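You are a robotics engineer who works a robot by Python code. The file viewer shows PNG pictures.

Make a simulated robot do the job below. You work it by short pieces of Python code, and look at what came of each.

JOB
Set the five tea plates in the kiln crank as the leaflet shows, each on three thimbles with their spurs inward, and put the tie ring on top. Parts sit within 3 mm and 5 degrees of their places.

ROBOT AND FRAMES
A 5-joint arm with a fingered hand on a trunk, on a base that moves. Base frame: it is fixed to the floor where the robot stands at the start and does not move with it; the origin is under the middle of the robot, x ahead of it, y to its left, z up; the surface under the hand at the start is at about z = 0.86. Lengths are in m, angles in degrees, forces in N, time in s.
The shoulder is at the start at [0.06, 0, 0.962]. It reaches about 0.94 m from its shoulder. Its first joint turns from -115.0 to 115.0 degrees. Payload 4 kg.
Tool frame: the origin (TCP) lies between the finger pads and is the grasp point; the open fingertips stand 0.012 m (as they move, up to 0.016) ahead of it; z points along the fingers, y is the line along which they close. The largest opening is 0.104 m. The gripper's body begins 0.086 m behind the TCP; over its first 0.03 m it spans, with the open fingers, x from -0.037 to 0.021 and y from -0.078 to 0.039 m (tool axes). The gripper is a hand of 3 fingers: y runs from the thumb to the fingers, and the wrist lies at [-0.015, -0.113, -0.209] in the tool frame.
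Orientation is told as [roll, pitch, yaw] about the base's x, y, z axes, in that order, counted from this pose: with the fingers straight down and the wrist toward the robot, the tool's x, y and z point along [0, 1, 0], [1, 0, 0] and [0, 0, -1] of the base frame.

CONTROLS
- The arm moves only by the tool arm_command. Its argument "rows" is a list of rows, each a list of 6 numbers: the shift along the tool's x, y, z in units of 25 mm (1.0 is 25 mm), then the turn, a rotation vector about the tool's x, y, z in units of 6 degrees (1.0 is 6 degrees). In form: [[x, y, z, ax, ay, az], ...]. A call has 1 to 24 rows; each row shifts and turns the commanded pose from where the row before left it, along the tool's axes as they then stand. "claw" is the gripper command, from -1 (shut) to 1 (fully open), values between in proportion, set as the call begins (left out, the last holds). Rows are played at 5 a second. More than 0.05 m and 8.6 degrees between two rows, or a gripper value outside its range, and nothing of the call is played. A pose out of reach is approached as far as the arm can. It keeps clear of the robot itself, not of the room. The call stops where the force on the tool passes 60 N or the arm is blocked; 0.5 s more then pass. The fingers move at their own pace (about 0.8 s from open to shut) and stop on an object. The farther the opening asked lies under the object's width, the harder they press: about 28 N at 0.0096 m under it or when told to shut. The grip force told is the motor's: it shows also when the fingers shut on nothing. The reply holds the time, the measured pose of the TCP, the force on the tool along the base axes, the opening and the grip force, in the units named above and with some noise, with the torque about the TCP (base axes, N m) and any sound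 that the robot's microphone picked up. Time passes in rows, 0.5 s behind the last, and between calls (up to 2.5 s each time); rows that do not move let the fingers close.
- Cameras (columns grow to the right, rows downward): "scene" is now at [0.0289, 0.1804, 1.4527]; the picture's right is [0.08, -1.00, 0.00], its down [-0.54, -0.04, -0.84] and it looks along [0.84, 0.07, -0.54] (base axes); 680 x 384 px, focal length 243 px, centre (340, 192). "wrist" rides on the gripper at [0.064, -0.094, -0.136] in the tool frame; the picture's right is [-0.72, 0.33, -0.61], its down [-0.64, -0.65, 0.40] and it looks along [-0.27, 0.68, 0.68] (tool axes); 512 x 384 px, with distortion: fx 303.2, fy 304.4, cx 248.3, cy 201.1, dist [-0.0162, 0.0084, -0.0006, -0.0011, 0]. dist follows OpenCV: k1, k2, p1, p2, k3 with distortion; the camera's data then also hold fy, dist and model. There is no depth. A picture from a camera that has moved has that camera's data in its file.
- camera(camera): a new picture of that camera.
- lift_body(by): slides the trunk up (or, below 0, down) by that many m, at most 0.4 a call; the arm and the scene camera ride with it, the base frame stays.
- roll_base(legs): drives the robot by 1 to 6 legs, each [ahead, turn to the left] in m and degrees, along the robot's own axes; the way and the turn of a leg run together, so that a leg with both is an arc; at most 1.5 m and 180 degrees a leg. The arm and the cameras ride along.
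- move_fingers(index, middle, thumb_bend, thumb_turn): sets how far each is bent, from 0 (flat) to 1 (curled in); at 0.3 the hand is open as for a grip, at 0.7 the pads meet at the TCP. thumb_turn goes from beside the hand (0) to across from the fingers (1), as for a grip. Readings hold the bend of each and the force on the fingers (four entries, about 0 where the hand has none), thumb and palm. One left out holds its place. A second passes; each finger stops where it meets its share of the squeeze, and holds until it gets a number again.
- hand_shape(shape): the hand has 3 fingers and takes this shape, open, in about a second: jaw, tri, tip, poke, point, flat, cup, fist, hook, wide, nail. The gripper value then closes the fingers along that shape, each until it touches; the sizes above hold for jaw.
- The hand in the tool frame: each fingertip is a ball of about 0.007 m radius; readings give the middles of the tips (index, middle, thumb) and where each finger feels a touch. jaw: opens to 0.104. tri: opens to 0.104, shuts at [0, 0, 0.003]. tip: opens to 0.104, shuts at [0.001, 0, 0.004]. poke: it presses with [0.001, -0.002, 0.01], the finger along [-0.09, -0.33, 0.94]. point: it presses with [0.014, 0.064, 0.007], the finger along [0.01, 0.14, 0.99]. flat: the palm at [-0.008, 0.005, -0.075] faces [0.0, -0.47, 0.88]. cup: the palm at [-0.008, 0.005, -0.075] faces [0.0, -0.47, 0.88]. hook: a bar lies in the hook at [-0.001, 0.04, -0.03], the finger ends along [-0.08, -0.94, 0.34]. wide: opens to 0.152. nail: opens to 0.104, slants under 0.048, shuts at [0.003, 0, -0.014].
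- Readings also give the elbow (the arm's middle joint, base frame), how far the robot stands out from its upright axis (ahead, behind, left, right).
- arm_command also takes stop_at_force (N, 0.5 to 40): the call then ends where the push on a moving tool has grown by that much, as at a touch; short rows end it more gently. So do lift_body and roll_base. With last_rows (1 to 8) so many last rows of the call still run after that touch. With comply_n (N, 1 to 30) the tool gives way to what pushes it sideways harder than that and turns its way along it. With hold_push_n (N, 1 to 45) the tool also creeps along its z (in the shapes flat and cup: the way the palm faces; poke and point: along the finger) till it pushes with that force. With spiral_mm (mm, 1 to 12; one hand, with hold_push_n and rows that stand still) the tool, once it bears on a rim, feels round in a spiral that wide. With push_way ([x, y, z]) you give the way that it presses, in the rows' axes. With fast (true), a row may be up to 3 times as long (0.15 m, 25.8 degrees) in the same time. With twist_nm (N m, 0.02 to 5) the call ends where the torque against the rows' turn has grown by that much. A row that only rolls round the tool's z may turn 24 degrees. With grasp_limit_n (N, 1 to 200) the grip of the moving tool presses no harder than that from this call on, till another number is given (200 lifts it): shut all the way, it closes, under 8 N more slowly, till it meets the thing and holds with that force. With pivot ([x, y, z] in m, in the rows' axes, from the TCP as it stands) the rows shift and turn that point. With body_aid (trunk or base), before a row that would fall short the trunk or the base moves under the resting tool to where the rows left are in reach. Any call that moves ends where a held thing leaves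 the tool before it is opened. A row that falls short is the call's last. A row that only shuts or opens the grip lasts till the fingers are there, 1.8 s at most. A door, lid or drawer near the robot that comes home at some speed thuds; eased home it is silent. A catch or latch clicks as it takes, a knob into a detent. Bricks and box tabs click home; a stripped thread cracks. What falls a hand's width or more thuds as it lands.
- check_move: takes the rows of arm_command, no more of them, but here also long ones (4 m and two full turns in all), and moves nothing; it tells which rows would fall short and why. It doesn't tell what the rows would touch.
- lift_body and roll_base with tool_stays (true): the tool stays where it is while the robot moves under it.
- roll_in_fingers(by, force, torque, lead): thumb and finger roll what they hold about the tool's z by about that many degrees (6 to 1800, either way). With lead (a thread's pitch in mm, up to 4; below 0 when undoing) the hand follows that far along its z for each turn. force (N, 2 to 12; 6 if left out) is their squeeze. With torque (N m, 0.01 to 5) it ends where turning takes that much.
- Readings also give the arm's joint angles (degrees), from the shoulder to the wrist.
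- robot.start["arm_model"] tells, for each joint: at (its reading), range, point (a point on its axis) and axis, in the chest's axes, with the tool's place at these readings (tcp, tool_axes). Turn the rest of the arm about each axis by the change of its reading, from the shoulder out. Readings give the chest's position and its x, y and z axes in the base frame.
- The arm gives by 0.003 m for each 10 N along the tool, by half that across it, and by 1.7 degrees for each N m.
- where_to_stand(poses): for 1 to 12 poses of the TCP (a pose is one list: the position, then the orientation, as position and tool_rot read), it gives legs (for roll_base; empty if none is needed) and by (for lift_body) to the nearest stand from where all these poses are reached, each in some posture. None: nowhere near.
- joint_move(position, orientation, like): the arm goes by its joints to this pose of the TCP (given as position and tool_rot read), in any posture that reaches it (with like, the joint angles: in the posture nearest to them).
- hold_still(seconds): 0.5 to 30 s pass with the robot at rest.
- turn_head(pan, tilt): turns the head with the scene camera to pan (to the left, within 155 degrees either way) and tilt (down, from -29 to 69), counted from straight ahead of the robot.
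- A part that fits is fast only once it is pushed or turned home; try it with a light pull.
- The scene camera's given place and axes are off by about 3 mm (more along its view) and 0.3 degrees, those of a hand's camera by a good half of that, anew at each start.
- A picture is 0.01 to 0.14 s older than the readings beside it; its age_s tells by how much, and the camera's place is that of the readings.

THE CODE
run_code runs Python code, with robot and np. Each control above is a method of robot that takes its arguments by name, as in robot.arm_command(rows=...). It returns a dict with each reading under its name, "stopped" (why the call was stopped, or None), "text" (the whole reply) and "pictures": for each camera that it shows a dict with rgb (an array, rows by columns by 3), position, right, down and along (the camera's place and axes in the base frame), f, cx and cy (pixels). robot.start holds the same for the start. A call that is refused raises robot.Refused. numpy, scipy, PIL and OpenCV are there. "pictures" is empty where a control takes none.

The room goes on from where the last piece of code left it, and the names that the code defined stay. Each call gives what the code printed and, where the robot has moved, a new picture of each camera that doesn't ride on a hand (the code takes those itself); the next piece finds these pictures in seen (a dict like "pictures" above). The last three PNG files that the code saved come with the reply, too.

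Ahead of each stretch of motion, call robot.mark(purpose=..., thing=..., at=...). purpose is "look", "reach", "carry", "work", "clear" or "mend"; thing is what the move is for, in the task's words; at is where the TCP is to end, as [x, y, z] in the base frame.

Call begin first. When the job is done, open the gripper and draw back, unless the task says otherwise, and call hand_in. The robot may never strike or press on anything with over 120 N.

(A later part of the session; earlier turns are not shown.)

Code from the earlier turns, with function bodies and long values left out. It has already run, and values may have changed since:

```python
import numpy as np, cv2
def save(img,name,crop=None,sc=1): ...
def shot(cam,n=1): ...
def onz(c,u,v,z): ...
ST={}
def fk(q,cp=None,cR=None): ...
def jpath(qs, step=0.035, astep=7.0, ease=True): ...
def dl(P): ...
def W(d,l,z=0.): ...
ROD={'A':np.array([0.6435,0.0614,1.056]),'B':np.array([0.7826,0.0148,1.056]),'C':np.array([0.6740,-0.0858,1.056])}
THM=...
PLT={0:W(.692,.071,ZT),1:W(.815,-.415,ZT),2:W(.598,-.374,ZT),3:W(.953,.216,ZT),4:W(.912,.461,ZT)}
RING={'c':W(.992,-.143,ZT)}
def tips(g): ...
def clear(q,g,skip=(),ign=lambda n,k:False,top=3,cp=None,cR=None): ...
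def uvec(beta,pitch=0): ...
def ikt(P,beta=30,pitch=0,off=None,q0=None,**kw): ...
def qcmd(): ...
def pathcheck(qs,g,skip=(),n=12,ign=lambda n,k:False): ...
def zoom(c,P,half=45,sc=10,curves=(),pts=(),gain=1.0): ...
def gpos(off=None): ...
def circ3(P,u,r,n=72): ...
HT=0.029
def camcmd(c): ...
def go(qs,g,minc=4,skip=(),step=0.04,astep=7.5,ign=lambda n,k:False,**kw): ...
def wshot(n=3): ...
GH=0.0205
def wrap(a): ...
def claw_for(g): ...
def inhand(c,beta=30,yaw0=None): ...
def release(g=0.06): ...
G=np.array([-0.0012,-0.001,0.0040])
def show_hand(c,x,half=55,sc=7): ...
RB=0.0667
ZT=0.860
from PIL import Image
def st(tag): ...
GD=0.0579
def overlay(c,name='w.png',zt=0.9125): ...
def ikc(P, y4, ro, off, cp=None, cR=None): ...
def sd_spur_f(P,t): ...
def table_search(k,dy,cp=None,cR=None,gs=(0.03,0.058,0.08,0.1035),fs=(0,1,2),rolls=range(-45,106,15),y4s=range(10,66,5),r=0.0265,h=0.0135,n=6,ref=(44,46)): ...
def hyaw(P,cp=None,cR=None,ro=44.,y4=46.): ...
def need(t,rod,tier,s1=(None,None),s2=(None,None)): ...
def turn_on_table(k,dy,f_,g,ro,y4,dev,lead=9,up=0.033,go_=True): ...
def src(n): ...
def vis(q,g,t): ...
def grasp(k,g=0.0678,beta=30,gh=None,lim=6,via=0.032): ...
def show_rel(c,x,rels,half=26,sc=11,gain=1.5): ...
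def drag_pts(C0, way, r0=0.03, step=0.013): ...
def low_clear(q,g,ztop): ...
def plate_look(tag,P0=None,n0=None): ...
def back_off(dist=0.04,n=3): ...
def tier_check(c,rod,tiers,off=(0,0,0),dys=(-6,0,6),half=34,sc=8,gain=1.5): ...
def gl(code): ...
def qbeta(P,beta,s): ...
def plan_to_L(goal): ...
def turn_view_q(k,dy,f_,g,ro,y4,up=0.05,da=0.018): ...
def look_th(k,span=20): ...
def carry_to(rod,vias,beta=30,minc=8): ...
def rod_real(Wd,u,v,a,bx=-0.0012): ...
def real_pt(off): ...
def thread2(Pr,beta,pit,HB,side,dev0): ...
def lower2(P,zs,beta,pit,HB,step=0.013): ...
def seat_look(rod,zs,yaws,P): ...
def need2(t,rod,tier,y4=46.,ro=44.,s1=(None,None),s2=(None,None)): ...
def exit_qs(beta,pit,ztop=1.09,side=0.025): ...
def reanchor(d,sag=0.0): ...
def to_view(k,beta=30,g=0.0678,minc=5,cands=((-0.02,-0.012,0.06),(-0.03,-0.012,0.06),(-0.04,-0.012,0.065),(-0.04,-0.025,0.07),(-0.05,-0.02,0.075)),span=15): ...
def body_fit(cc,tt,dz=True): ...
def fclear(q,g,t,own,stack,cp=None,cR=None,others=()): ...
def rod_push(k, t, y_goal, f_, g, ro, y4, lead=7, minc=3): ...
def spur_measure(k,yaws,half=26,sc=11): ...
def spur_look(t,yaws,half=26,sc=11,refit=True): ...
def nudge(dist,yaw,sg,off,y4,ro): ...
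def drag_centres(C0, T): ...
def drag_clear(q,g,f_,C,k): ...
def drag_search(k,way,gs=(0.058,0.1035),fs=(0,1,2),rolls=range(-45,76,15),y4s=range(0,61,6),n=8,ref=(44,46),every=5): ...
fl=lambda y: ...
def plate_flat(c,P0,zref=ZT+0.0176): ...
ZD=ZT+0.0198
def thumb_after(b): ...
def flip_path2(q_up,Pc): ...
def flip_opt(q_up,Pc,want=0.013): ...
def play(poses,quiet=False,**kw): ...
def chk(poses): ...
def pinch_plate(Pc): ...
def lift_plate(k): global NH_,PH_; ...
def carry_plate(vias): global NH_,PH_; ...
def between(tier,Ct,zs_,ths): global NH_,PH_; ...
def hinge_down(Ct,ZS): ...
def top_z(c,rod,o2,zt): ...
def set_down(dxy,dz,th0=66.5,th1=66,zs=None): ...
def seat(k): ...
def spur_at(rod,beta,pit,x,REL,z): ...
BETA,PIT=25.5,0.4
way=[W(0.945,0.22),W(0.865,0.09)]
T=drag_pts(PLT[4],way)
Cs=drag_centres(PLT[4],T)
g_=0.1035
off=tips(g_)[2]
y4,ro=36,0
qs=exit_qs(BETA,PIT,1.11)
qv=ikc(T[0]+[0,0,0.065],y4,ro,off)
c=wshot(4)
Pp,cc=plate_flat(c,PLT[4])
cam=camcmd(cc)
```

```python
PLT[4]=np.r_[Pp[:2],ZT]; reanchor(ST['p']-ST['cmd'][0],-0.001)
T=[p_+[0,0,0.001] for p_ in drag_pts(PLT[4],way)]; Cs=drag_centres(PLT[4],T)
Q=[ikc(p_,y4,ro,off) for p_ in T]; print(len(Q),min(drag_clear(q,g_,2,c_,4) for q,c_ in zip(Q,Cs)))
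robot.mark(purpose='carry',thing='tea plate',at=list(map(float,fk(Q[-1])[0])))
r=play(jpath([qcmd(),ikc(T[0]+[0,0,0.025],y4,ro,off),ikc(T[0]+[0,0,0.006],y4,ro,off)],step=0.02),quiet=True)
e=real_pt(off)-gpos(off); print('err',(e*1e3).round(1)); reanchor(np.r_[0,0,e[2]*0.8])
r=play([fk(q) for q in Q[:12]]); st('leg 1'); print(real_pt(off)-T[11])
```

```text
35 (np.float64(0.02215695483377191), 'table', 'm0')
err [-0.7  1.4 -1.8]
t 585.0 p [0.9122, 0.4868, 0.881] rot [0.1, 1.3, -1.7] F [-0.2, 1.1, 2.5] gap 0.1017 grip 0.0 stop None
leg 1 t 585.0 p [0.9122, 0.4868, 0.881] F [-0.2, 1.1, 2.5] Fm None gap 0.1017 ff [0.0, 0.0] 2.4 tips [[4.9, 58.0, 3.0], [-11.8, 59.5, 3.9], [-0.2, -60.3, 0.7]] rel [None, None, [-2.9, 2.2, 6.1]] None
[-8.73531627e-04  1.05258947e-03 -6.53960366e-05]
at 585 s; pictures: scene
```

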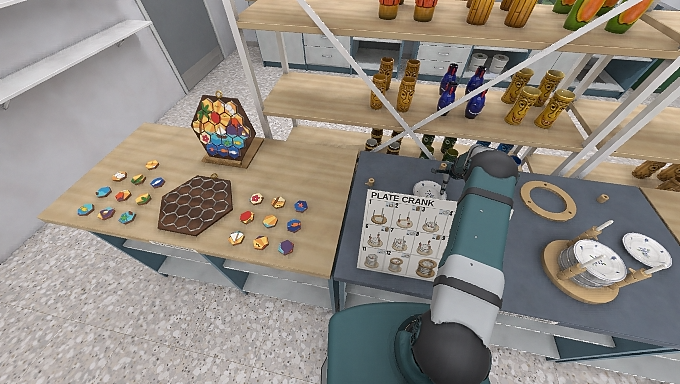

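```python
reanchor(np.r_[0,0,-0.0005])
r=play([fk(q) for q in Q[12:]]); st('leg 2'); print(real_pt(off)-T[-1])
c=wshot(4); save(c['rgb'],'w.png',sc=2)
```

```text
t 590.1 p [0.8689, 0.2008, 0.8828] rot [0.0, 0.7, -24.8] F [0.3, 0.1, 0.2] gap 0.1037 grip 0.0 stop None
leg 2 t 590.1 p [0.8689, 0.2008, 0.8828] F [0.3, 0.1, 0.2] Fm None gap 0.1037 ff [0.1, 0.1] 0.0 tips [[4.9, 58.0, 3.0], [-11.8, 59.5, 3.9], [0.3, -58.6, 2.1]] rel [None, None, None] None
[0.00180625 0.00102973 0.00111848]
at 590 s; pictures: scene, w.png
```

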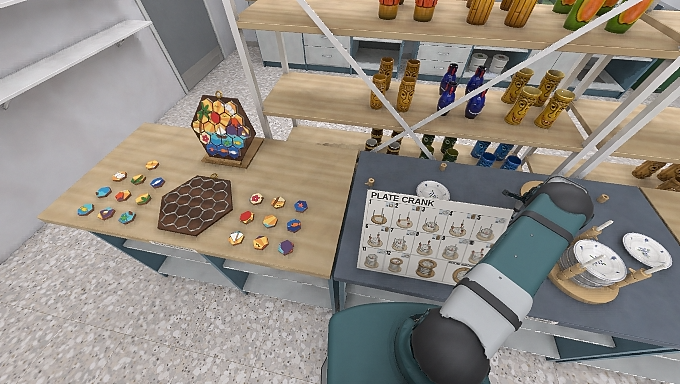

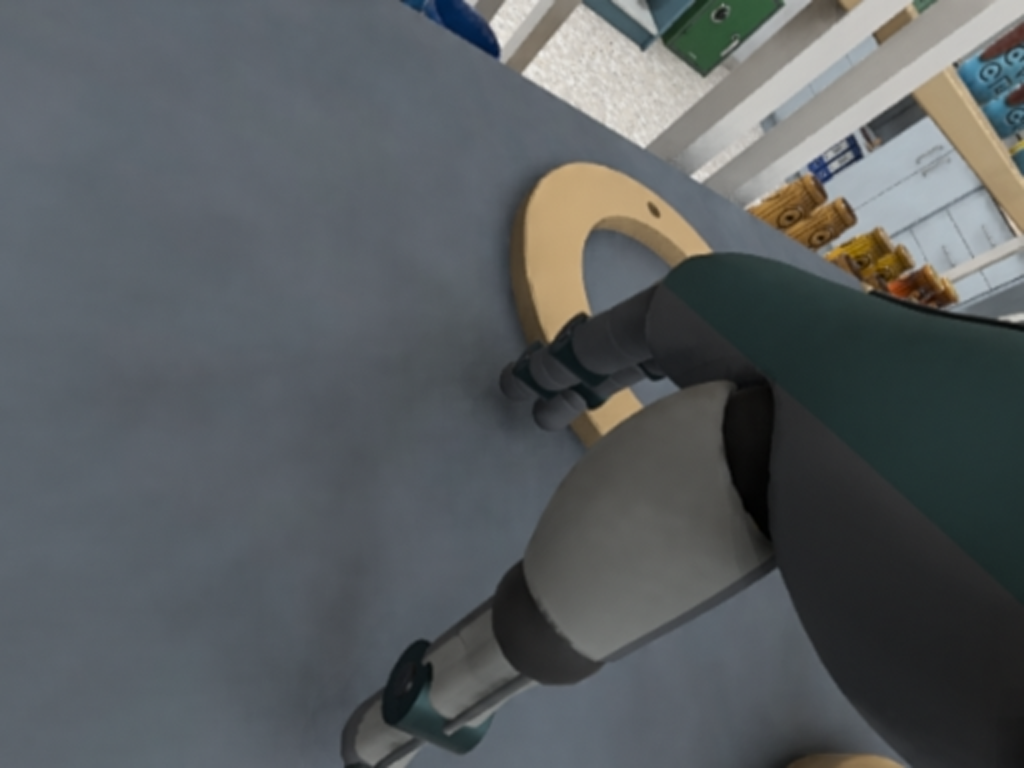

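```python
s=shot('scene',6)
P_=onz(s,432,192,ZT+0.0176); print(P_,dl(P_))
ims=[]
for dd,ll in ((dl(P_)[0],dl(P_)[1]),):
    Cg=W(dd,ll,ZT+0.0185)
    ims.append(zoom(s,Cg[None],40,12,curves=[circ3(Cg,np.array([0,0,1.]),0.07,60)]))
Image.fromarray(np.hstack(ims)).save('a.png'); print(s['zo'])
```

```text
[0.84431952 0.5215593  0.8776    ] [0.933 0.338 0.878]
(392, 151, 12)
at 590 s; pictures: a.png
```

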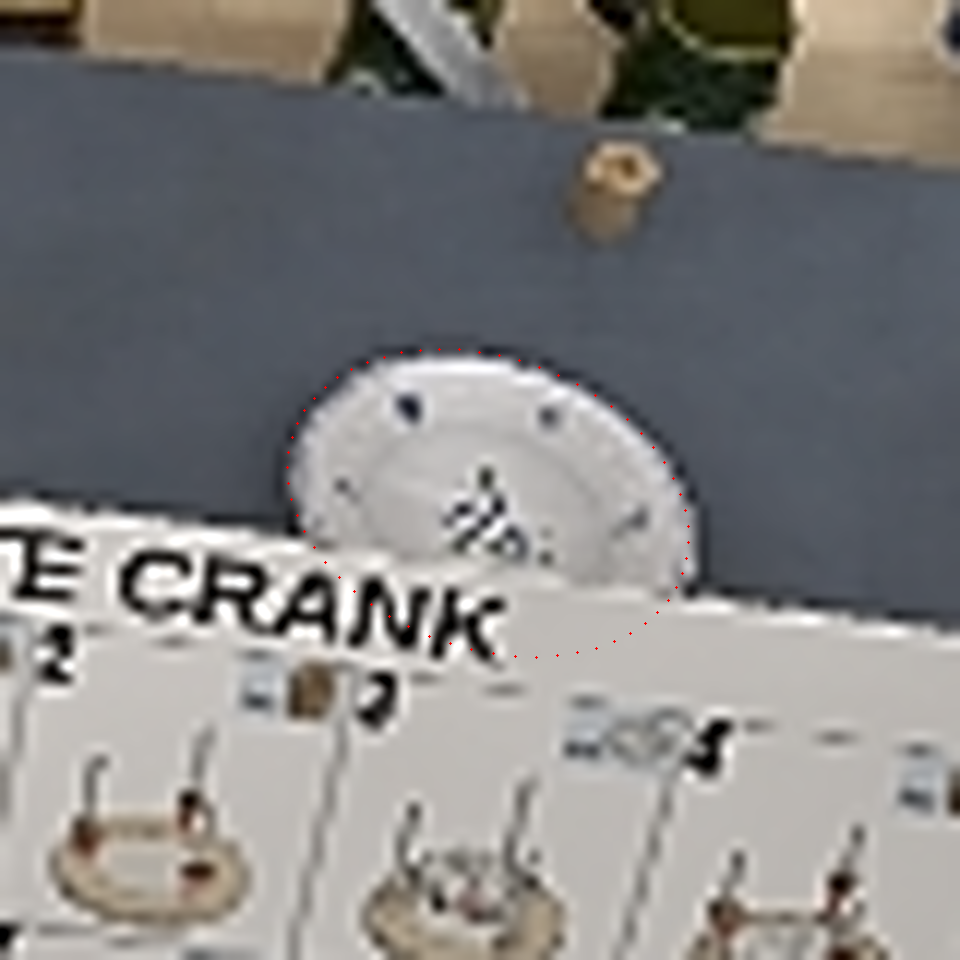

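```python
PLT[4]=W(0.931,0.337,ZT); T=drag_pts(PLT[4],way)
q0=qcmd(); tp=gpos(off)
robot.mark(purpose='mend',thing='tea plate',at=list(map(float,fk(ikc(T[0],y4,ro,off))[0])))
go([ikc(tp+[0.003,0.02,0.035],y4,ro,off),ikc(T[0]+[0,0,0.05],y4,ro,off)],g_,minc=5,quiet=True); st('view')
c=wshot(4); Pp,cc=plate_flat(c,PLT[4]); save(c['rgb'],'w.png',sc=2); print((ST['p']-ST['cmd'][0])*1e3)
```

```text
clear [(9.1, 'table', 'm0'), (17.6, 'ring', 'm0'), (33.0, 'leaflet', 'fore'), (43.6, 'th7', 'i0')]
view t 592.2 p [0.9092, 0.4893, 0.9297] F [0.9, -0.1, -0.1] Fm None gap 0.1037 ff [0.0, 0.0] 0.0 tips [[4.9, 58.0, 3.0], [-11.8, 59.5, 3.9], [0.3, -58.6, 2.1]] rel [None, None, None] None
plate [0.8418 0.5222 0.8776] [0.931 0.339 0.878] 68 0.15 free fit [0.8408 0.521  0.8797]
[-1.59048728 -1.13208565 -0.63027333]
at 592 s; pictures: scene, w.png
```

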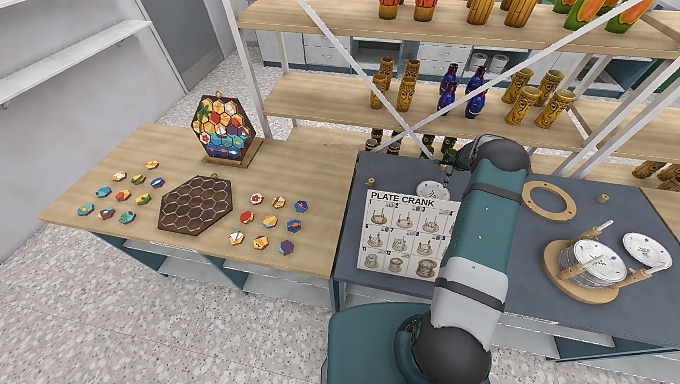

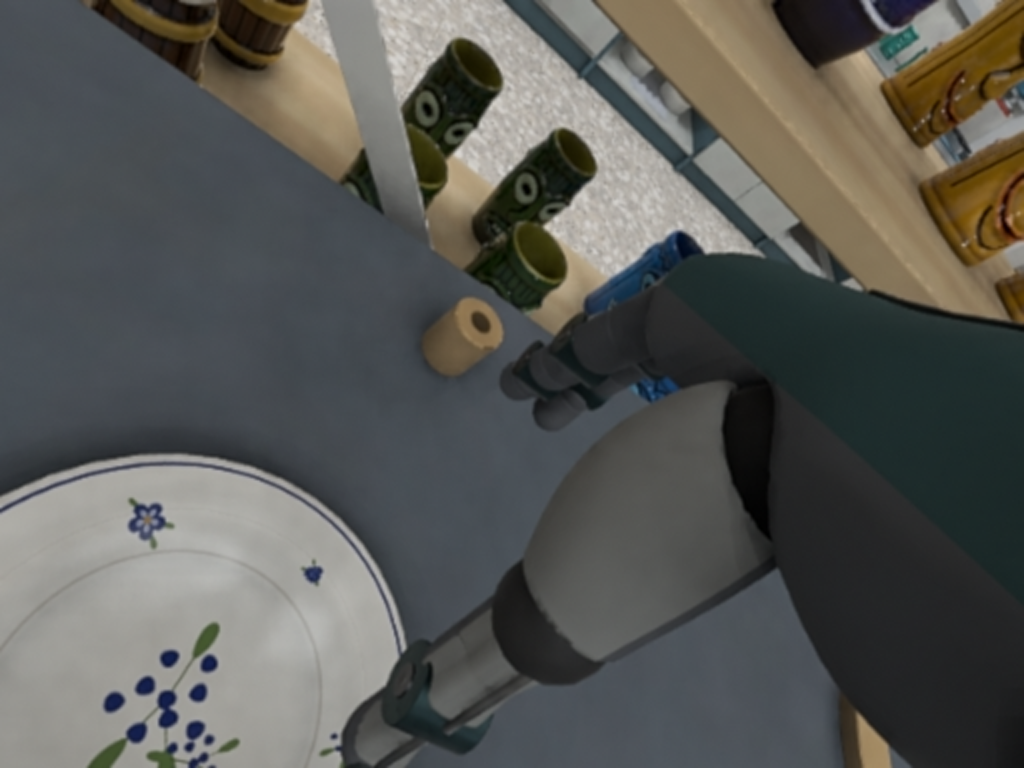

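```python
PLT[4]=np.r_[Pp[:2],ZT]; reanchor(ST['p']-ST['cmd'][0],-0.001)
T=drag_pts(PLT[4],way,r0=0.028)
r=play(jpath([qcmd(),ikc(T[0]+[0,0,0.025],y4,ro,off),ikc(T[0]+[0,0,0.004],y4,ro,off)],step=0.02),quiet=True)
r=play([fk(ikc(T[0]+[0,0,dz],y4,ro,off)) for dz in (0.002,0,-0.002,-0.004)],stop_at_force=1.5); st('touch')
print('real ball z - ZD',(real_pt(off)[2]-ZD)*1e3,'cmd',(gpos(off)[2]-ZD)*1e3)
```

```text
t 594.6 p [0.9106, 0.4961, 0.877] rot [0.1, 1.2, -0.8] F [0.6, -0.2, 0.7] gap 0.1037 grip 0.0 stop None
touch t 594.6 p [0.9106, 0.4961, 0.877] F [0.6, -0.2, 0.7] Fm None gap 0.1037 ff [0.0, 0.0] 0.0 tips [[4.9, 58.0, 3.0], [-11.8, 59.5, 3.9], [0.3, -58.6, 2.1]] rel [None, None, None] None
real ball z - ZD -3.168057873455421 cmd -4.026408445257146
at 595 s; pictures: scene
```

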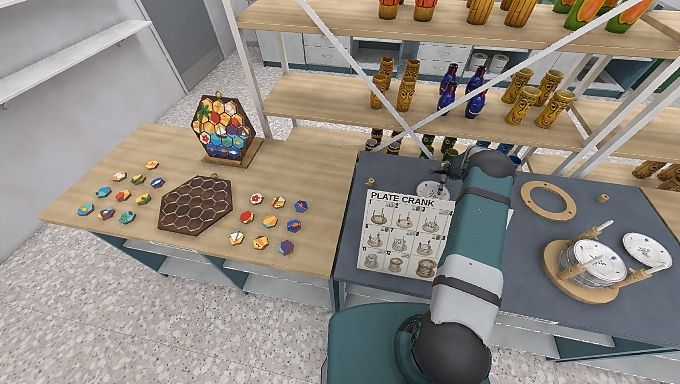

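```python
T=[p_+[0,0,-0.0025] for p_ in T]; Cs=drag_centres(PLT[4],T); Q=[ikc(p_,y4,ro,off) for p_ in T]; print(len(Q),min(drag_clear(q,g_,2,c_,4) for q,c_ in zip(Q,Cs)))
robot.mark(purpose='carry',thing='tea plate',at=list(map(float,fk(Q[-1])[0])))
r=play([fk(q) for q in Q[1:14]]); st('leg 1'); print((real_pt(off)-T[13])*1e3)
```

```text
25 (np.float64(0.013368171188828397), 'table', 'm0')
t 597.6 p [0.94, 0.3355, 0.8802] rot [0.1, 1.2, -13.3] F [-0.2, 0.7, 2.9] gap 0.0941 grip 0.0 stop None
leg 1 t 597.6 p [0.94, 0.3355, 0.8802] F [-0.2, 0.7, 2.9] Fm None gap 0.0941 ff [0.0, 0.1] 2.3 tips [[4.9, 58.0, 3.0], [-11.8, 59.5, 3.9], [0.7, -56.2, 2.0]] rel [None, None, [-5.2, -5.5, 6.4]] None
[1.32186738 3.33033073 2.53194213]
at 598 s; pictures: scene
```

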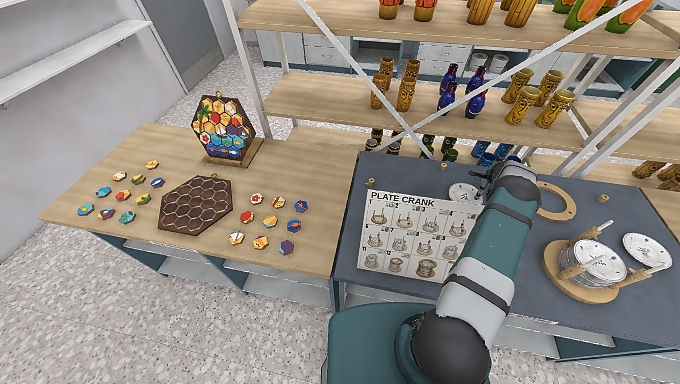

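```python
c=wshot(4); save(c['rgb'],'w.png',sc=2); Pp,cc=plate_flat(c,Cs[13]); tb=ST['p']+ST['R']@np.array(ST['r']['fingertips'][2]); print('thumb',tb,(tb[2]-ZT)*1e3,'r',np.linalg.norm(tb[:2]-Pp[:2]),'model C',Cs[13]); print(ST['q'],qcmd(),ST['cp'])
```

```text
plate [0.8839 0.3907 0.8776] [0.945 0.202 0.878] 68 0.0 free fit [0.882  0.3906 0.8792]
thumb [0.88544044 0.34912021 0.87937863] 19.378627137910943 r 0.04164898949946605 model C [0.88140384 0.38880133 0.86      ]
[36.3 77.3 50.3 16.6  0.2] [ 3.64659053e+01  7.69639054e+01  5.12164161e+01  1.58447150e+01
 -3.14910047e-05] [0.1496 0.4673 1.2386]
at 600 s; pictures: w.png
```

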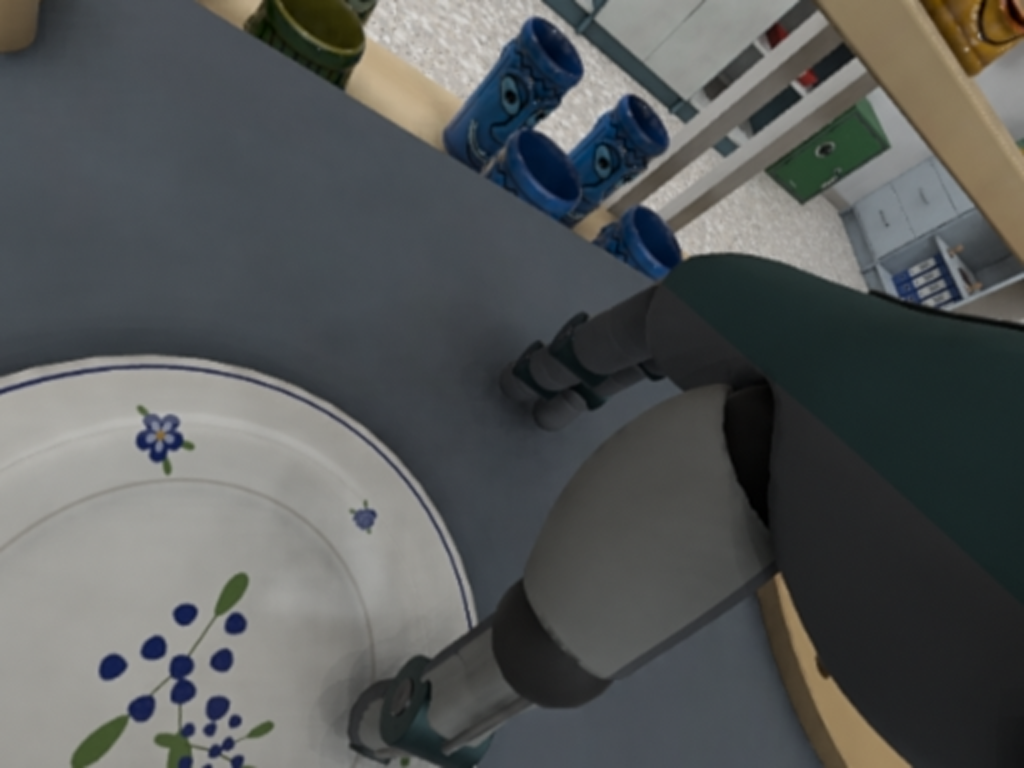

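```python
r=play([fk(q) for q in Q[14:]]); st('leg 2'); print((real_pt(off)-T[-1])*1e3)
c=wshot(4); save(c['rgb'],'w.png',sc=2); Pp,cc=plate_flat(c,Cs[-1])
```

```text
t 604.8 p [0.8689, 0.2026, 0.8784] rot [0.1, 1.2, -24.9] F [0.5, 0.8, 1.0] gap 0.0923 grip 0.1 stop None
leg 2 t 604.8 p [0.8689, 0.2026, 0.8784] F [0.5, 0.8, 1.0] Fm None gap 0.0923 ff [0.1, 0.1] 0.8 tips [[4.9, 58.0, 3.0], [-11.8, 59.5, 3.9], [1.2, -54.2, 1.2]] rel [None, None, [-6.4, -5.2, 7.4]] None
[1.84577989 2.92763555 0.73194213]
plate [0.8346 0.2627 0.8776] [0.871 0.086 0.878] 74 0.0 free fit [0.8348 0.2626 0.8775]
at 605 s; pictures: scene, w.png
```

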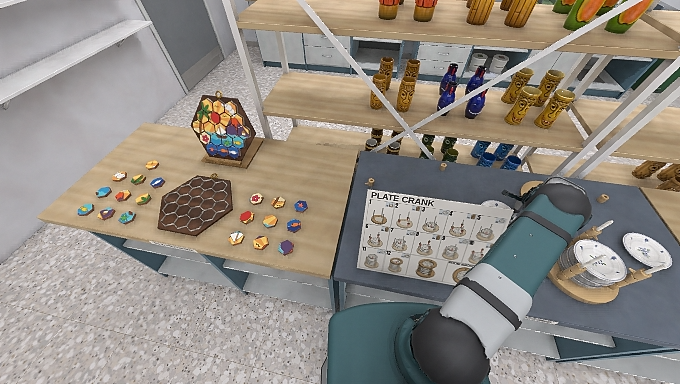

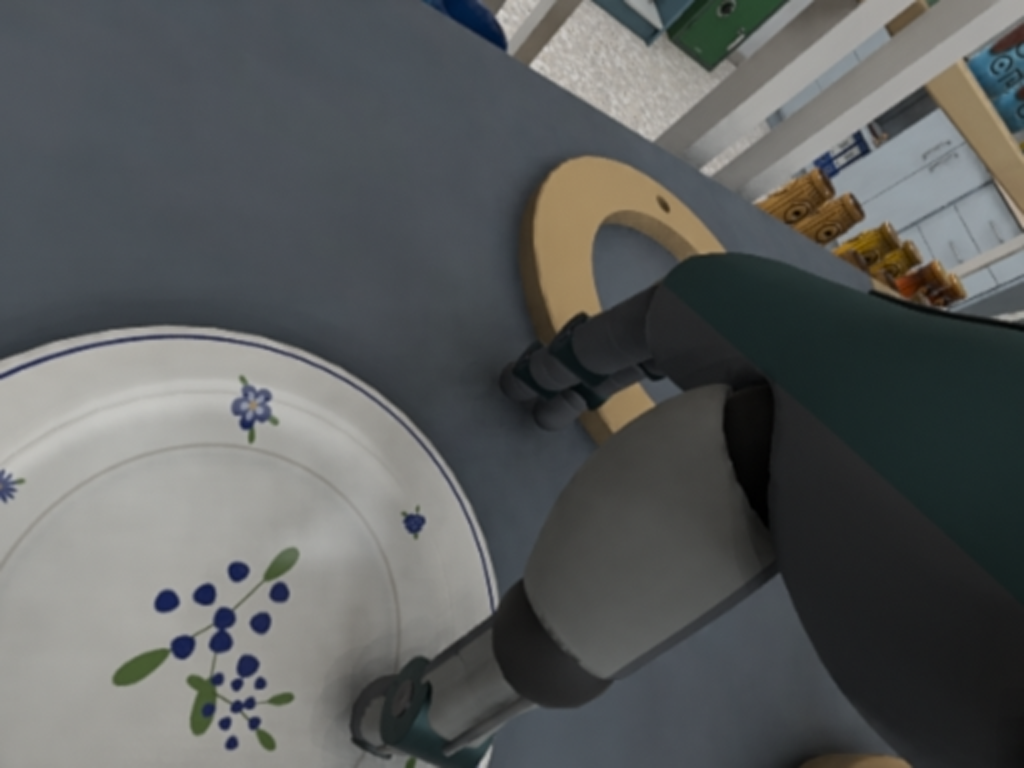

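```python
PLT[4]=np.r_[Pp[:2],ZT]
n_=need(THM[7],'A',4); print(n_, 'REL now',wrap(THM[7][3]-hyaw(THM[7][:3]+[0,0,GH])),'hyaw A',hyaw(np.r_[ROD['A'][:2],0.9735+GH]))
o=table_search(7,14,n=10,rolls=range(-45,121,15))
for (cl,g2,fn,ro2,y42,_) in o[:10]:
    qv=turn_view_q(7,14,'imt'.index(fn),g2,ro2,y42); print(g2,fn,ro2,y42,vis(qv,g2,THM[7]),clear(qv,g2))
```

```text
16.873804333589902 REL now 16.319260743693405 hyaw A -81.47474385730847
7 14 137 found
   (11.2, 0.1035, 'm', 75, 50, ('spur', 'i0'))
   (11.1, 0.08, 'm', 75, 55, ('spur', 'i0'))
   (11.6, 0.03, 'm', 90, 45, ('own', 't0'))
   (13.3, 0.058, 'm', 90, 45, ('spur', 'i0'))
   (14.7, 0.08, 'm', 90, 45, ('spur', 'i0'))
   (13.9, 0.058, 'm', 90, 50, ('spur', 'i0'))
   (14.9, 0.08, 'm', 90, 50, ('own', 'm0'))
   (10.4, 0.1035, 'm', 75, 45, ('spur', 'i0'))
   (12.9, 0.03, 'm', 90, 40, ('spur', 'i0'))
   (12.7, 0.058, 'm', 90, 40, ('spur', 'i0'))
0.1035 m 75 50 (np.float64(1.0), array([251., 242.])) [(30.0, 'th7', 'm0'), (46.4, 'shelf', 'i0'), (49.2, 'sp7', 'm0')]
0.08 m 75 55 (np.float64(1.0), array([250., 259.])) [(30.2, 'th7', 'm0'), (44.9, 'shelf', 'i0'), (49.3, 'sp7', 'm0')]
0.03 m 90 45 (np.float64(0.92), array([247., 262.])) [(28.0, 'th7', 'm0'), (44.8, 'shelf', 'i0'), (46.9, 'sp7', 'm0')]
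0.058 m 90 45 (np.float64(1.0), array([252., 249.])) [(28.0, 'th7', 'm0'), (44.8, 'shelf', 'i0'), (47.0, 'sp7', 'm0')]
0.08 m 90 45 (np.float64(1.0), array([256., 241.])) [(28.1, 'th7', 'm0'), (43.6, 'shelf', 'i0'), (47.0, 'sp7', 'm0')]
0.058 m 90 50 (np.float64(1.0), array([256., 253.])) [(28.0, 'th7', 'm0'), (45.9, 'shelf', 'i0'), (47.0, 'sp7', 'm0')]
0.08 m 90 50 (np.float64(1.0), array([260., 244.])) [(28.1, 'th7', 'm0'), (44.6, 'shelf', 'i0'), (47.0, 'sp7', 'm0')]
0.1035 m 75 45 (np.float64(1.0), array([248., 237.])) [(29.8, 'th7', 'm0'), (45.3, 'shelf', 'i0'), (49.0, 'sp7', 'm0')]
0.03 m 90 40 (np.float64(1.0), array([242., 258.])) [(28.0, 'th7', 'm0'), (43.8, 'shelf', 'i0'), (46.9, 'sp7', 'm0')]
0.058 m 90 40 (np.float64(1.0), array([247., 246.])) [(28.0, 'th7', 'm0'), (43.8, 'shelf', 'i0'), (47.0, 'sp7', 'm0')]
at 605 s; pictures: none, as the robot has not moved
```

```python
tp=gpos(off); dC=(PLT[4]-tp)*[1,1,0]; dC/=np.linalg.norm(dC)
robot.mark(purpose='clear',thing='tea plate',at=list(map(float,ST['cmd'][0]+[0,0,0.05])))
play([fk(ikc(tp+0.004*dC+[0,0,0.008],y4,ro,off))],quiet=True)
qv=turn_view_q(7,15,1,0.058,90,45)
q1=ikc(tp+0.01*dC+[0,0,0.04],y4,ro,off); q2=ikc(W(0.98,0.15,0.98),42,45,G)
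print(pathcheck([qcmd(),q1,q2,qv],0.1035,skip=('pl4',)),pathcheck([q1,q2,qv],0.058),pathcheck([q1,q2,qv],0.1035))
robot.mark(purpose='reach',thing='thimble',at=list(map(float,THM[7][:3]+[0,0,0.0135])))
ps=jpath([qcmd(),q1,q2,qv],step=0.04,astep=7.5); print(len(ps))
play(ps[:2],quiet=True); play(ps[2:],quiet=True,claw=claw_for(0.058)); st('view')
c,t=look_th(7)
```

```text
[(13.5, 'table', 'm0'), (20.2, 'ring', 'm0'), (28.3, 'th7', 'm0'), (34.5, 'leaflet', 'fore')] [(28.0, 'th7', 'm0'), (30.8, 'pl4', 't0'), (44.8, 'shelf', 'i0'), (45.9, 'table', 'm0')] [(28.3, 'th7', 'm0'), (32.4, 'pl4', 't0'), (40.6, 'shelf', 'i0'), (42.1, 'ring', 'm0')]
13
view t 610.0 p [1.0067, 0.513, 0.9495] F [0.3, -0.5, -1.5] Fm None gap 0.0564 ff [0.0, 0.1] 0.0 tips [[5.2, 36.1, 3.2], [-11.3, 36.1, 4.1], [0.3, -37.1, 2.9]] rel [None, None, None] None
seen [  1.0167   0.5045   0.86   -19.4496] had [  1.0156   0.5037   0.86   -19.0451] dev [ 1.3  1.7 -1.5]
at 610 s; pictures: scene, a.png
```

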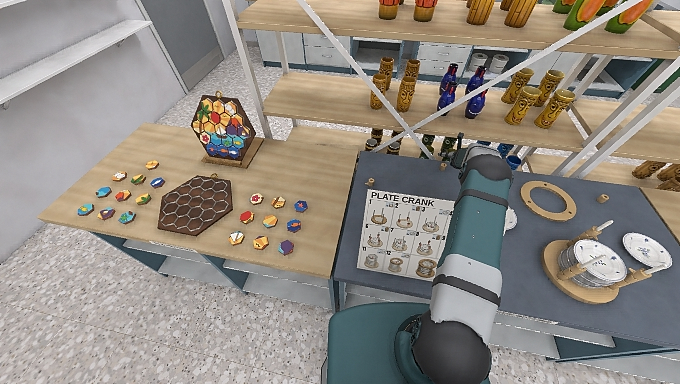

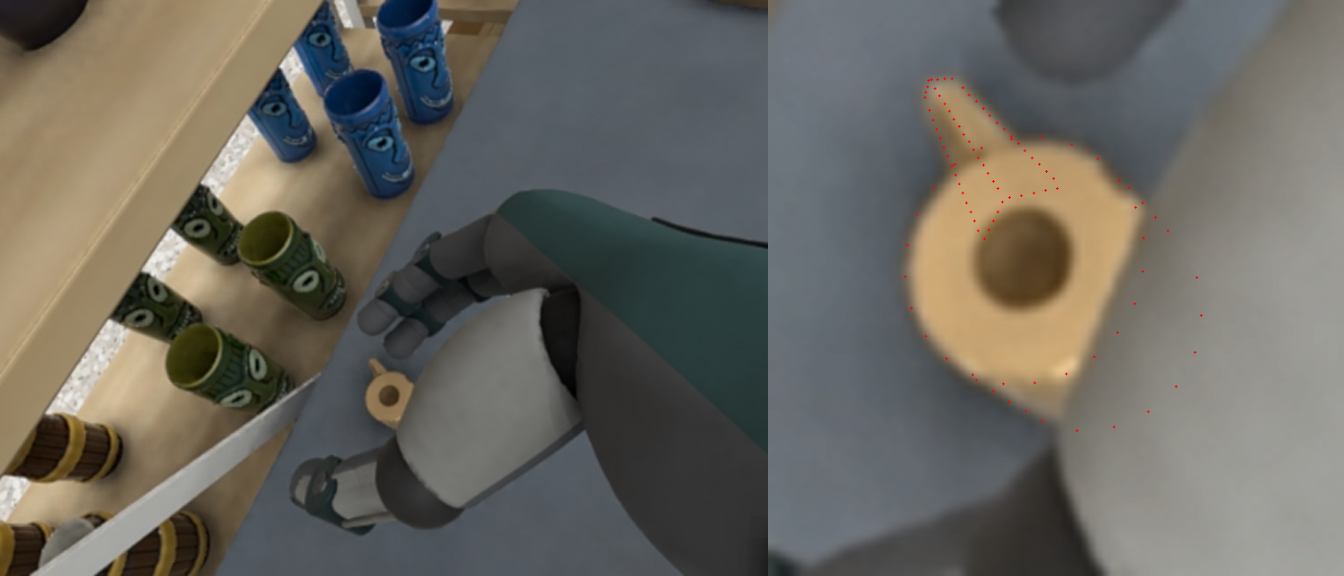

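```python
THM[7]=t; reanchor(c['dev']*1e-3,-0.0015)
n_=need(THM[7],'A',4); print(n_)
turn_on_table(7,n_-1.0,1,0.058,90,45,np.array([0,0,-0.0015]))
c=to_view(7,30,0.064); print(THM[7], need(THM[7],'A',4))
```

```text
17.3333450958701
contact offsets 20.7 20.7
arc clear (np.float64(0.014938632796188322), 'own', 'm0') (np.float64(0.014972299505950413), 'own', 'm0')
[(4.0, 'sp7', 'm0'), (5.5, 'th7', 'm0'), (8.0, 'table', 'm0'), (22.7, 'shelf', 'i0')]
turned t 612.9 p [1.0332, 0.5189, 0.9336] F [0.6, 0.4, 0.3] Fm None gap 0.0564 ff [0.0, 0.0] 0.0 tips [[5.2, 36.1, 3.2], [-11.3, 36.1, 4.1], [0.3, -37.1, 2.9]] rel [None, None, None] None
view -0.02 -0.012 0.06 (np.float64(1.0), array([202., 253.]))
clear [(15.3, 'shelf', 'i0'), (16.5, 'th7', 'm0'), (27.1, 'sp7', 'm0'), (39.7, 'table', 'm0')]
seen [ 1.0192  0.5077  0.86   -7.3054] had [ 1.0172  0.5072  0.86   -3.1163] dev [ 0.5 -0.7  0.3]
[ 1.01920752  0.50772506  0.86       -7.30544616] 5.428781463928118
at 615 s; pictures: scene, a.png
```

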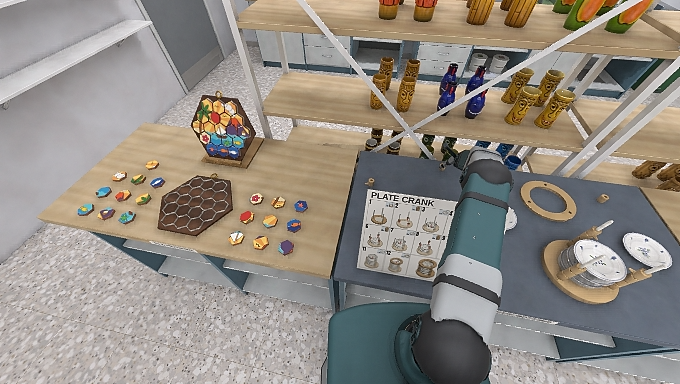

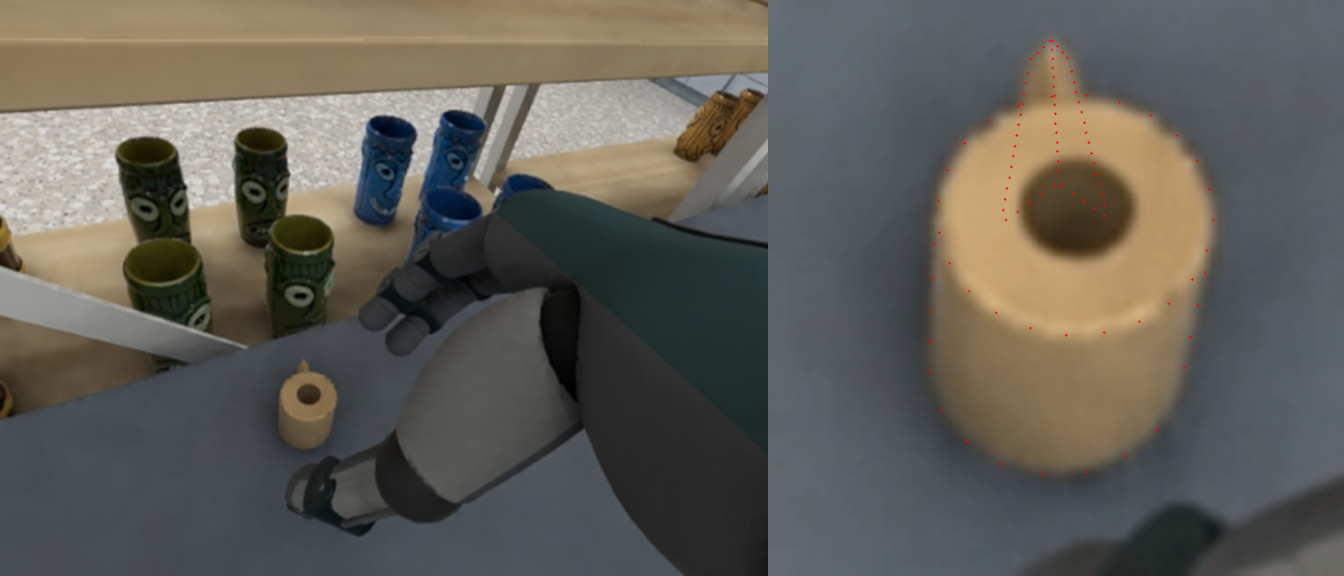

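```python
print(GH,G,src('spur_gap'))
t=THM[7]
for gh in (0.019,0.0215,0.023,0.0245):
  for be in (30,33):
    q,e=ikt(t[:3]+[0,0,gh],be,0,G,ST['q']); p_,R_=fk(q)
    T3=np.array([[6.3,16.5,3.7],[-11.3,15,4],[0.3,-18.5,3]])*1e-3; X=p_+T3@R_.T
    print(gh,be,'tips z',((X[:,2]-ZT)*1e3).round(1),'to spur',((sd_spur_f(X,t)-0.007)*1e3).round(1),'hyaw',round(np.degrees(np.arctan2(R_[1,1],R_[0,1])),1))
```

```text
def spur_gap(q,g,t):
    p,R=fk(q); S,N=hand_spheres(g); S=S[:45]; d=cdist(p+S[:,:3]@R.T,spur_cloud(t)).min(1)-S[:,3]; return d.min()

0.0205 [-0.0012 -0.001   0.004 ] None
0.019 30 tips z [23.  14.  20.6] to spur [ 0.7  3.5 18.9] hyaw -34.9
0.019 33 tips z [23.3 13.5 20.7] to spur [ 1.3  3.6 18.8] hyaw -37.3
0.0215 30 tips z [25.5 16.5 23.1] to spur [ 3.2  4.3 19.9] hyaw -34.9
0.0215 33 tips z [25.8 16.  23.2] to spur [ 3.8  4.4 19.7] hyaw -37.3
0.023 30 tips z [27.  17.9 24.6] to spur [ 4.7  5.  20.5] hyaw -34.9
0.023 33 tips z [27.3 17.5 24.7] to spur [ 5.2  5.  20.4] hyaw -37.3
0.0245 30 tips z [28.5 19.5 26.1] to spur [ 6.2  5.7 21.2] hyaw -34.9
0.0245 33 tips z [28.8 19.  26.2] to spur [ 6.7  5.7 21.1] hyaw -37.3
at 615 s; pictures: none, as the robot has not moved
```

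```python
REL,cg=grasp(7,0.064,33,0.0215,lim=7); print('REL',REL)
Wd=wshot(); x=inhand(Wd,33)
Image.fromarray(np.hstack([cv2.resize(show_hand(Wd,x),(572,572)),show_rel(Wd,x,(REL-3,REL+3))])).save('a.png')
```

```text
clear [(8.8, 'table', 'm0'), (11.5, 'sp7', 'i0'), (15.7, 'shelf', 'i0'), (16.7, 'th7', 't0')]
at grasp [ 1.0203  0.5063  0.86   -6.8543] [ 0.1  0.7 -2.6]
before closing: x -1.0 y -0.1 up 10.2 [44, 40, 40] [33.6  2.9]
t 618.1 p [1.0188, 0.5061, 0.8858] rot [32.8, -0.3, -37.2] F [0.1, 0.3, 0.3] gap 0.0218 grip 5.1 stop None
closed t 618.1 p [1.0188, 0.5061, 0.8858] F [0.1, 0.3, 0.3] Fm [-0.17, -0.06, 0.16] gap 0.0218 ff [2.1, 1.3] 3.5 tips [[6.2, 17.1, 3.8], [-11.5, 15.9, 4.5], [-0.7, -19.1, 3.6]] rel [[-0.6, -5.3, -0.4], [2.3, -4.7, 0.8], [0.5, 6.0, -0.6]] None
REL 30.500191905207373
in hand: x -0.2 y 1.0 up 9.3 [50, 40, 27] tilt [33.1  4.5]
at 618 s; pictures: scene, a.png
```

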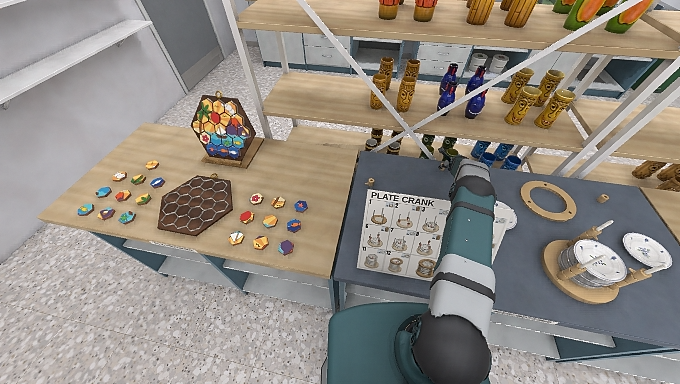

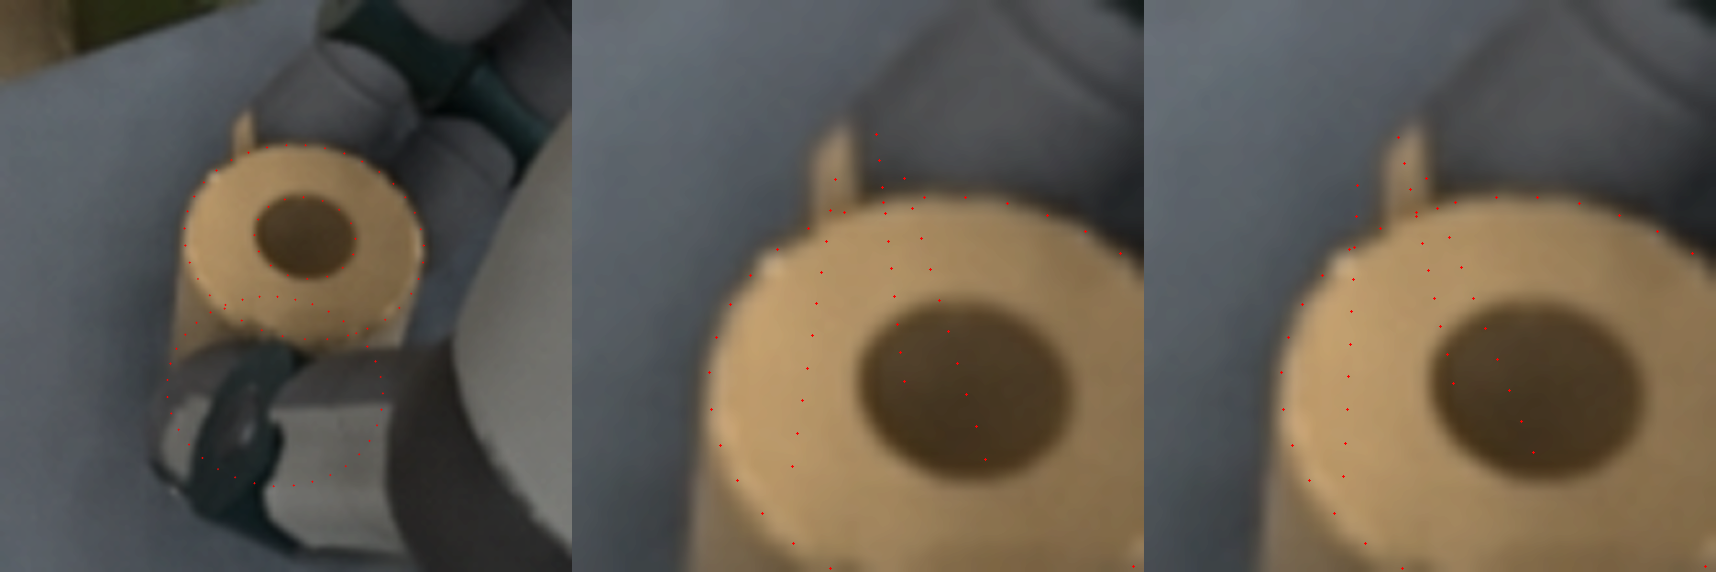

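```python
THM.pop(7)
Wd,a,b,x=carry_to('A',[W(0.99,0.2,1.03),W(0.79,0.05,1.13)])
Image.fromarray(show_rel(Wd,x,(REL-3,REL,REL+3))).save('b.png')
```

```text
clear [(10.7, 'table', 'm0'), (28.4, 'shelf', 'i1'), (35.5, 'leaflet', 'fore'), (41.2, 'rodA', 'm0')]
t 622.5 p [0.6012, 0.0606, 1.1088] rot [29.9, 0.0, -84.4] F [0.5, 0.8, 0.7] gap 0.0217 grip 6.9 stop None
view t 622.5 p [0.6012, 0.0606, 1.1088] F [0.5, 0.8, 0.7] Fm None gap 0.0217 ff [4.1, 1.9] 5.9 tips [[5.8, 16.9, 3.3], [-11.5, 15.9, 4.5], [-0.6, -17.9, 3.2]] rel [[-0.6, -4.8, -0.8], [2.8, -4.4, 0.8], [-0.5, 5.5, -0.7]] None
in hand: x -1.3 y 1.8 up 8.8 [57, 40, 28] tilt [26.5  4.3]
  centre y by thumb 1.6
tip predicted [175.03 277.43] (150, 252, 16) dev [-0.2 -2.1 -3.3]
at 623 s; pictures: scene, a.png, b.png
```

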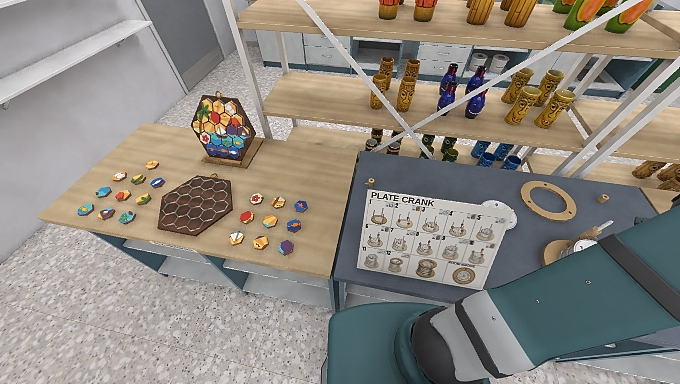

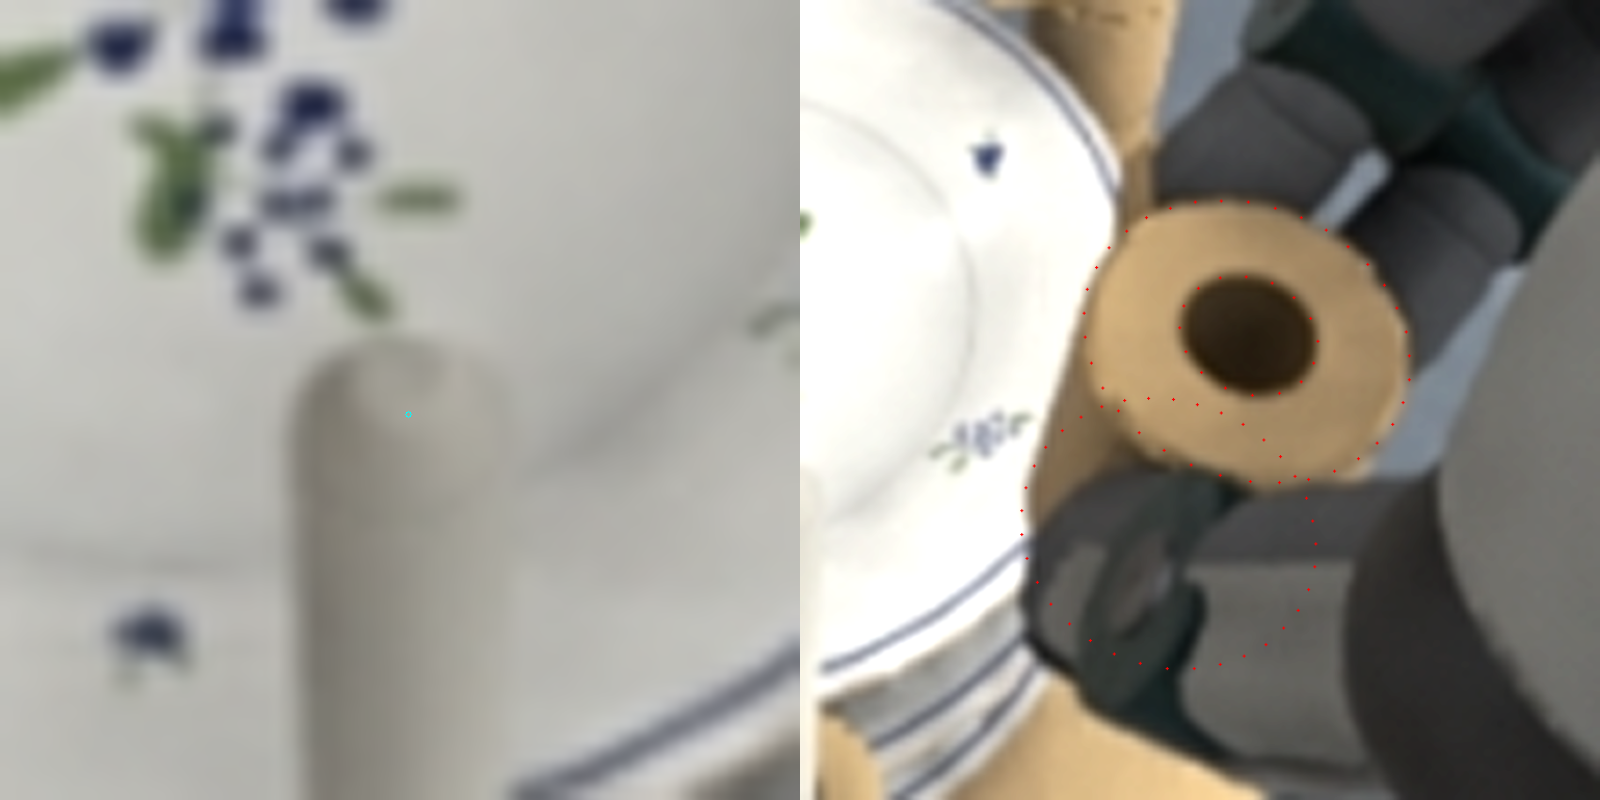

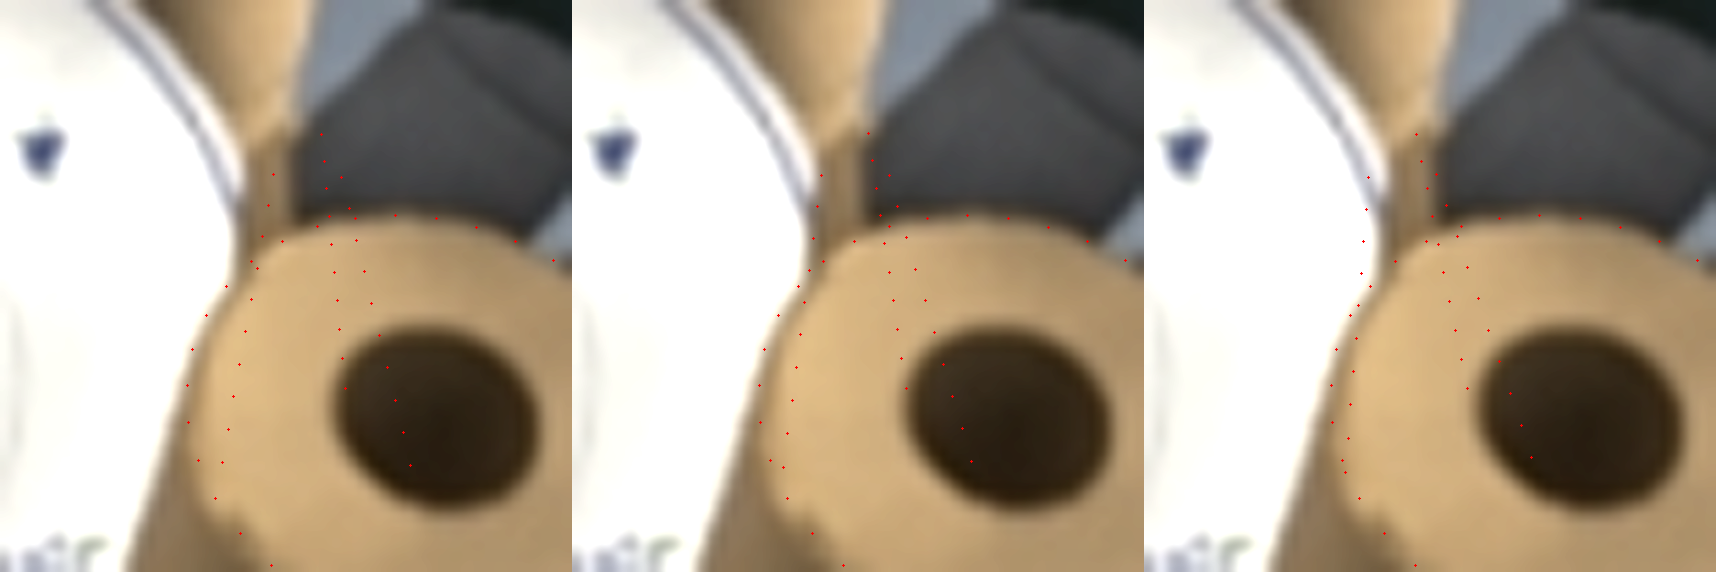

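```python
u_,v_=150+402/16-0.5,252+385/16-0.5
Pr=rod_real(Wd,u_,v_,a,0.0); print(Pr,(Pr-ROD['A'])*1e3)
BETA,PIT=27.3,0.6; HB=x[:3]+HT*uvec(27,1.0)
print(spur_at('A',BETA,PIT,x,31,0.9735))
Pr=0.7*Pr+0.3*ROD['A']; reanchor(ST['p']-ST['cmd'][0],-0.001)
robot.mark(purpose='carry',thing='thimble',at=[float(Pr[0]),float(Pr[1]),float(seat('A')+GH)])
P,r=thread2(Pr,BETA,PIT,HB,-0.02*a,np.zeros(3)); st('on tip')
Wd2=wshot(); x2=inhand(Wd2,27); Image.fromarray(np.hstack([cv2.resize(show_hand(Wd2,x2),(572,572)),show_rel(Wd2,x2,(29,33))])).save('a.png')
```

```text
[0.6427773 0.0624549 1.056    ] [ 1.15276283 -1.50416805  0.        ]
(np.float64(312.5), array([ 70.6,  41.2, 110.3, -16.8,  40.2]))
error above the tip [-1.1 -0.1 -1.9]
t 626.1 p [0.642, 0.0655, 1.0524] rot [27.4, -0.5, -78.7] F [-0.5, -0.9, -2.0] gap 0.022 grip 7.0 stop stopped in row 9: the force on the tool changed by as much as was asked; the commanded pose now lies on the row's line, as far along as the tool got
None real [0.6421 0.065  1.0282]
on tip t 626.1 p [0.642, 0.0655, 1.0524] F [-0.5, -0.9, -2.0] Fm None gap 0.022 ff [3.7, 2.4] 5.0 tips [[6.2, 17.0, 3.6], [-10.9, 15.9, 3.2], [-0.1, -17.1, 1.6]] rel [[-1.5, -4.4, -1.4], [1.5, -5.4, 0.8], [0.3, 5.0, 0.2]] stopped in row 9: the force on the tool changed by as much as was asked; the commanded pose now lies on the row's line, as far along as the tool got
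in hand: x -0.8 y 2.0 up 9.1 [56, 40, 29] tilt [28.4  4.2]
at 626 s; pictures: scene, a.png
```

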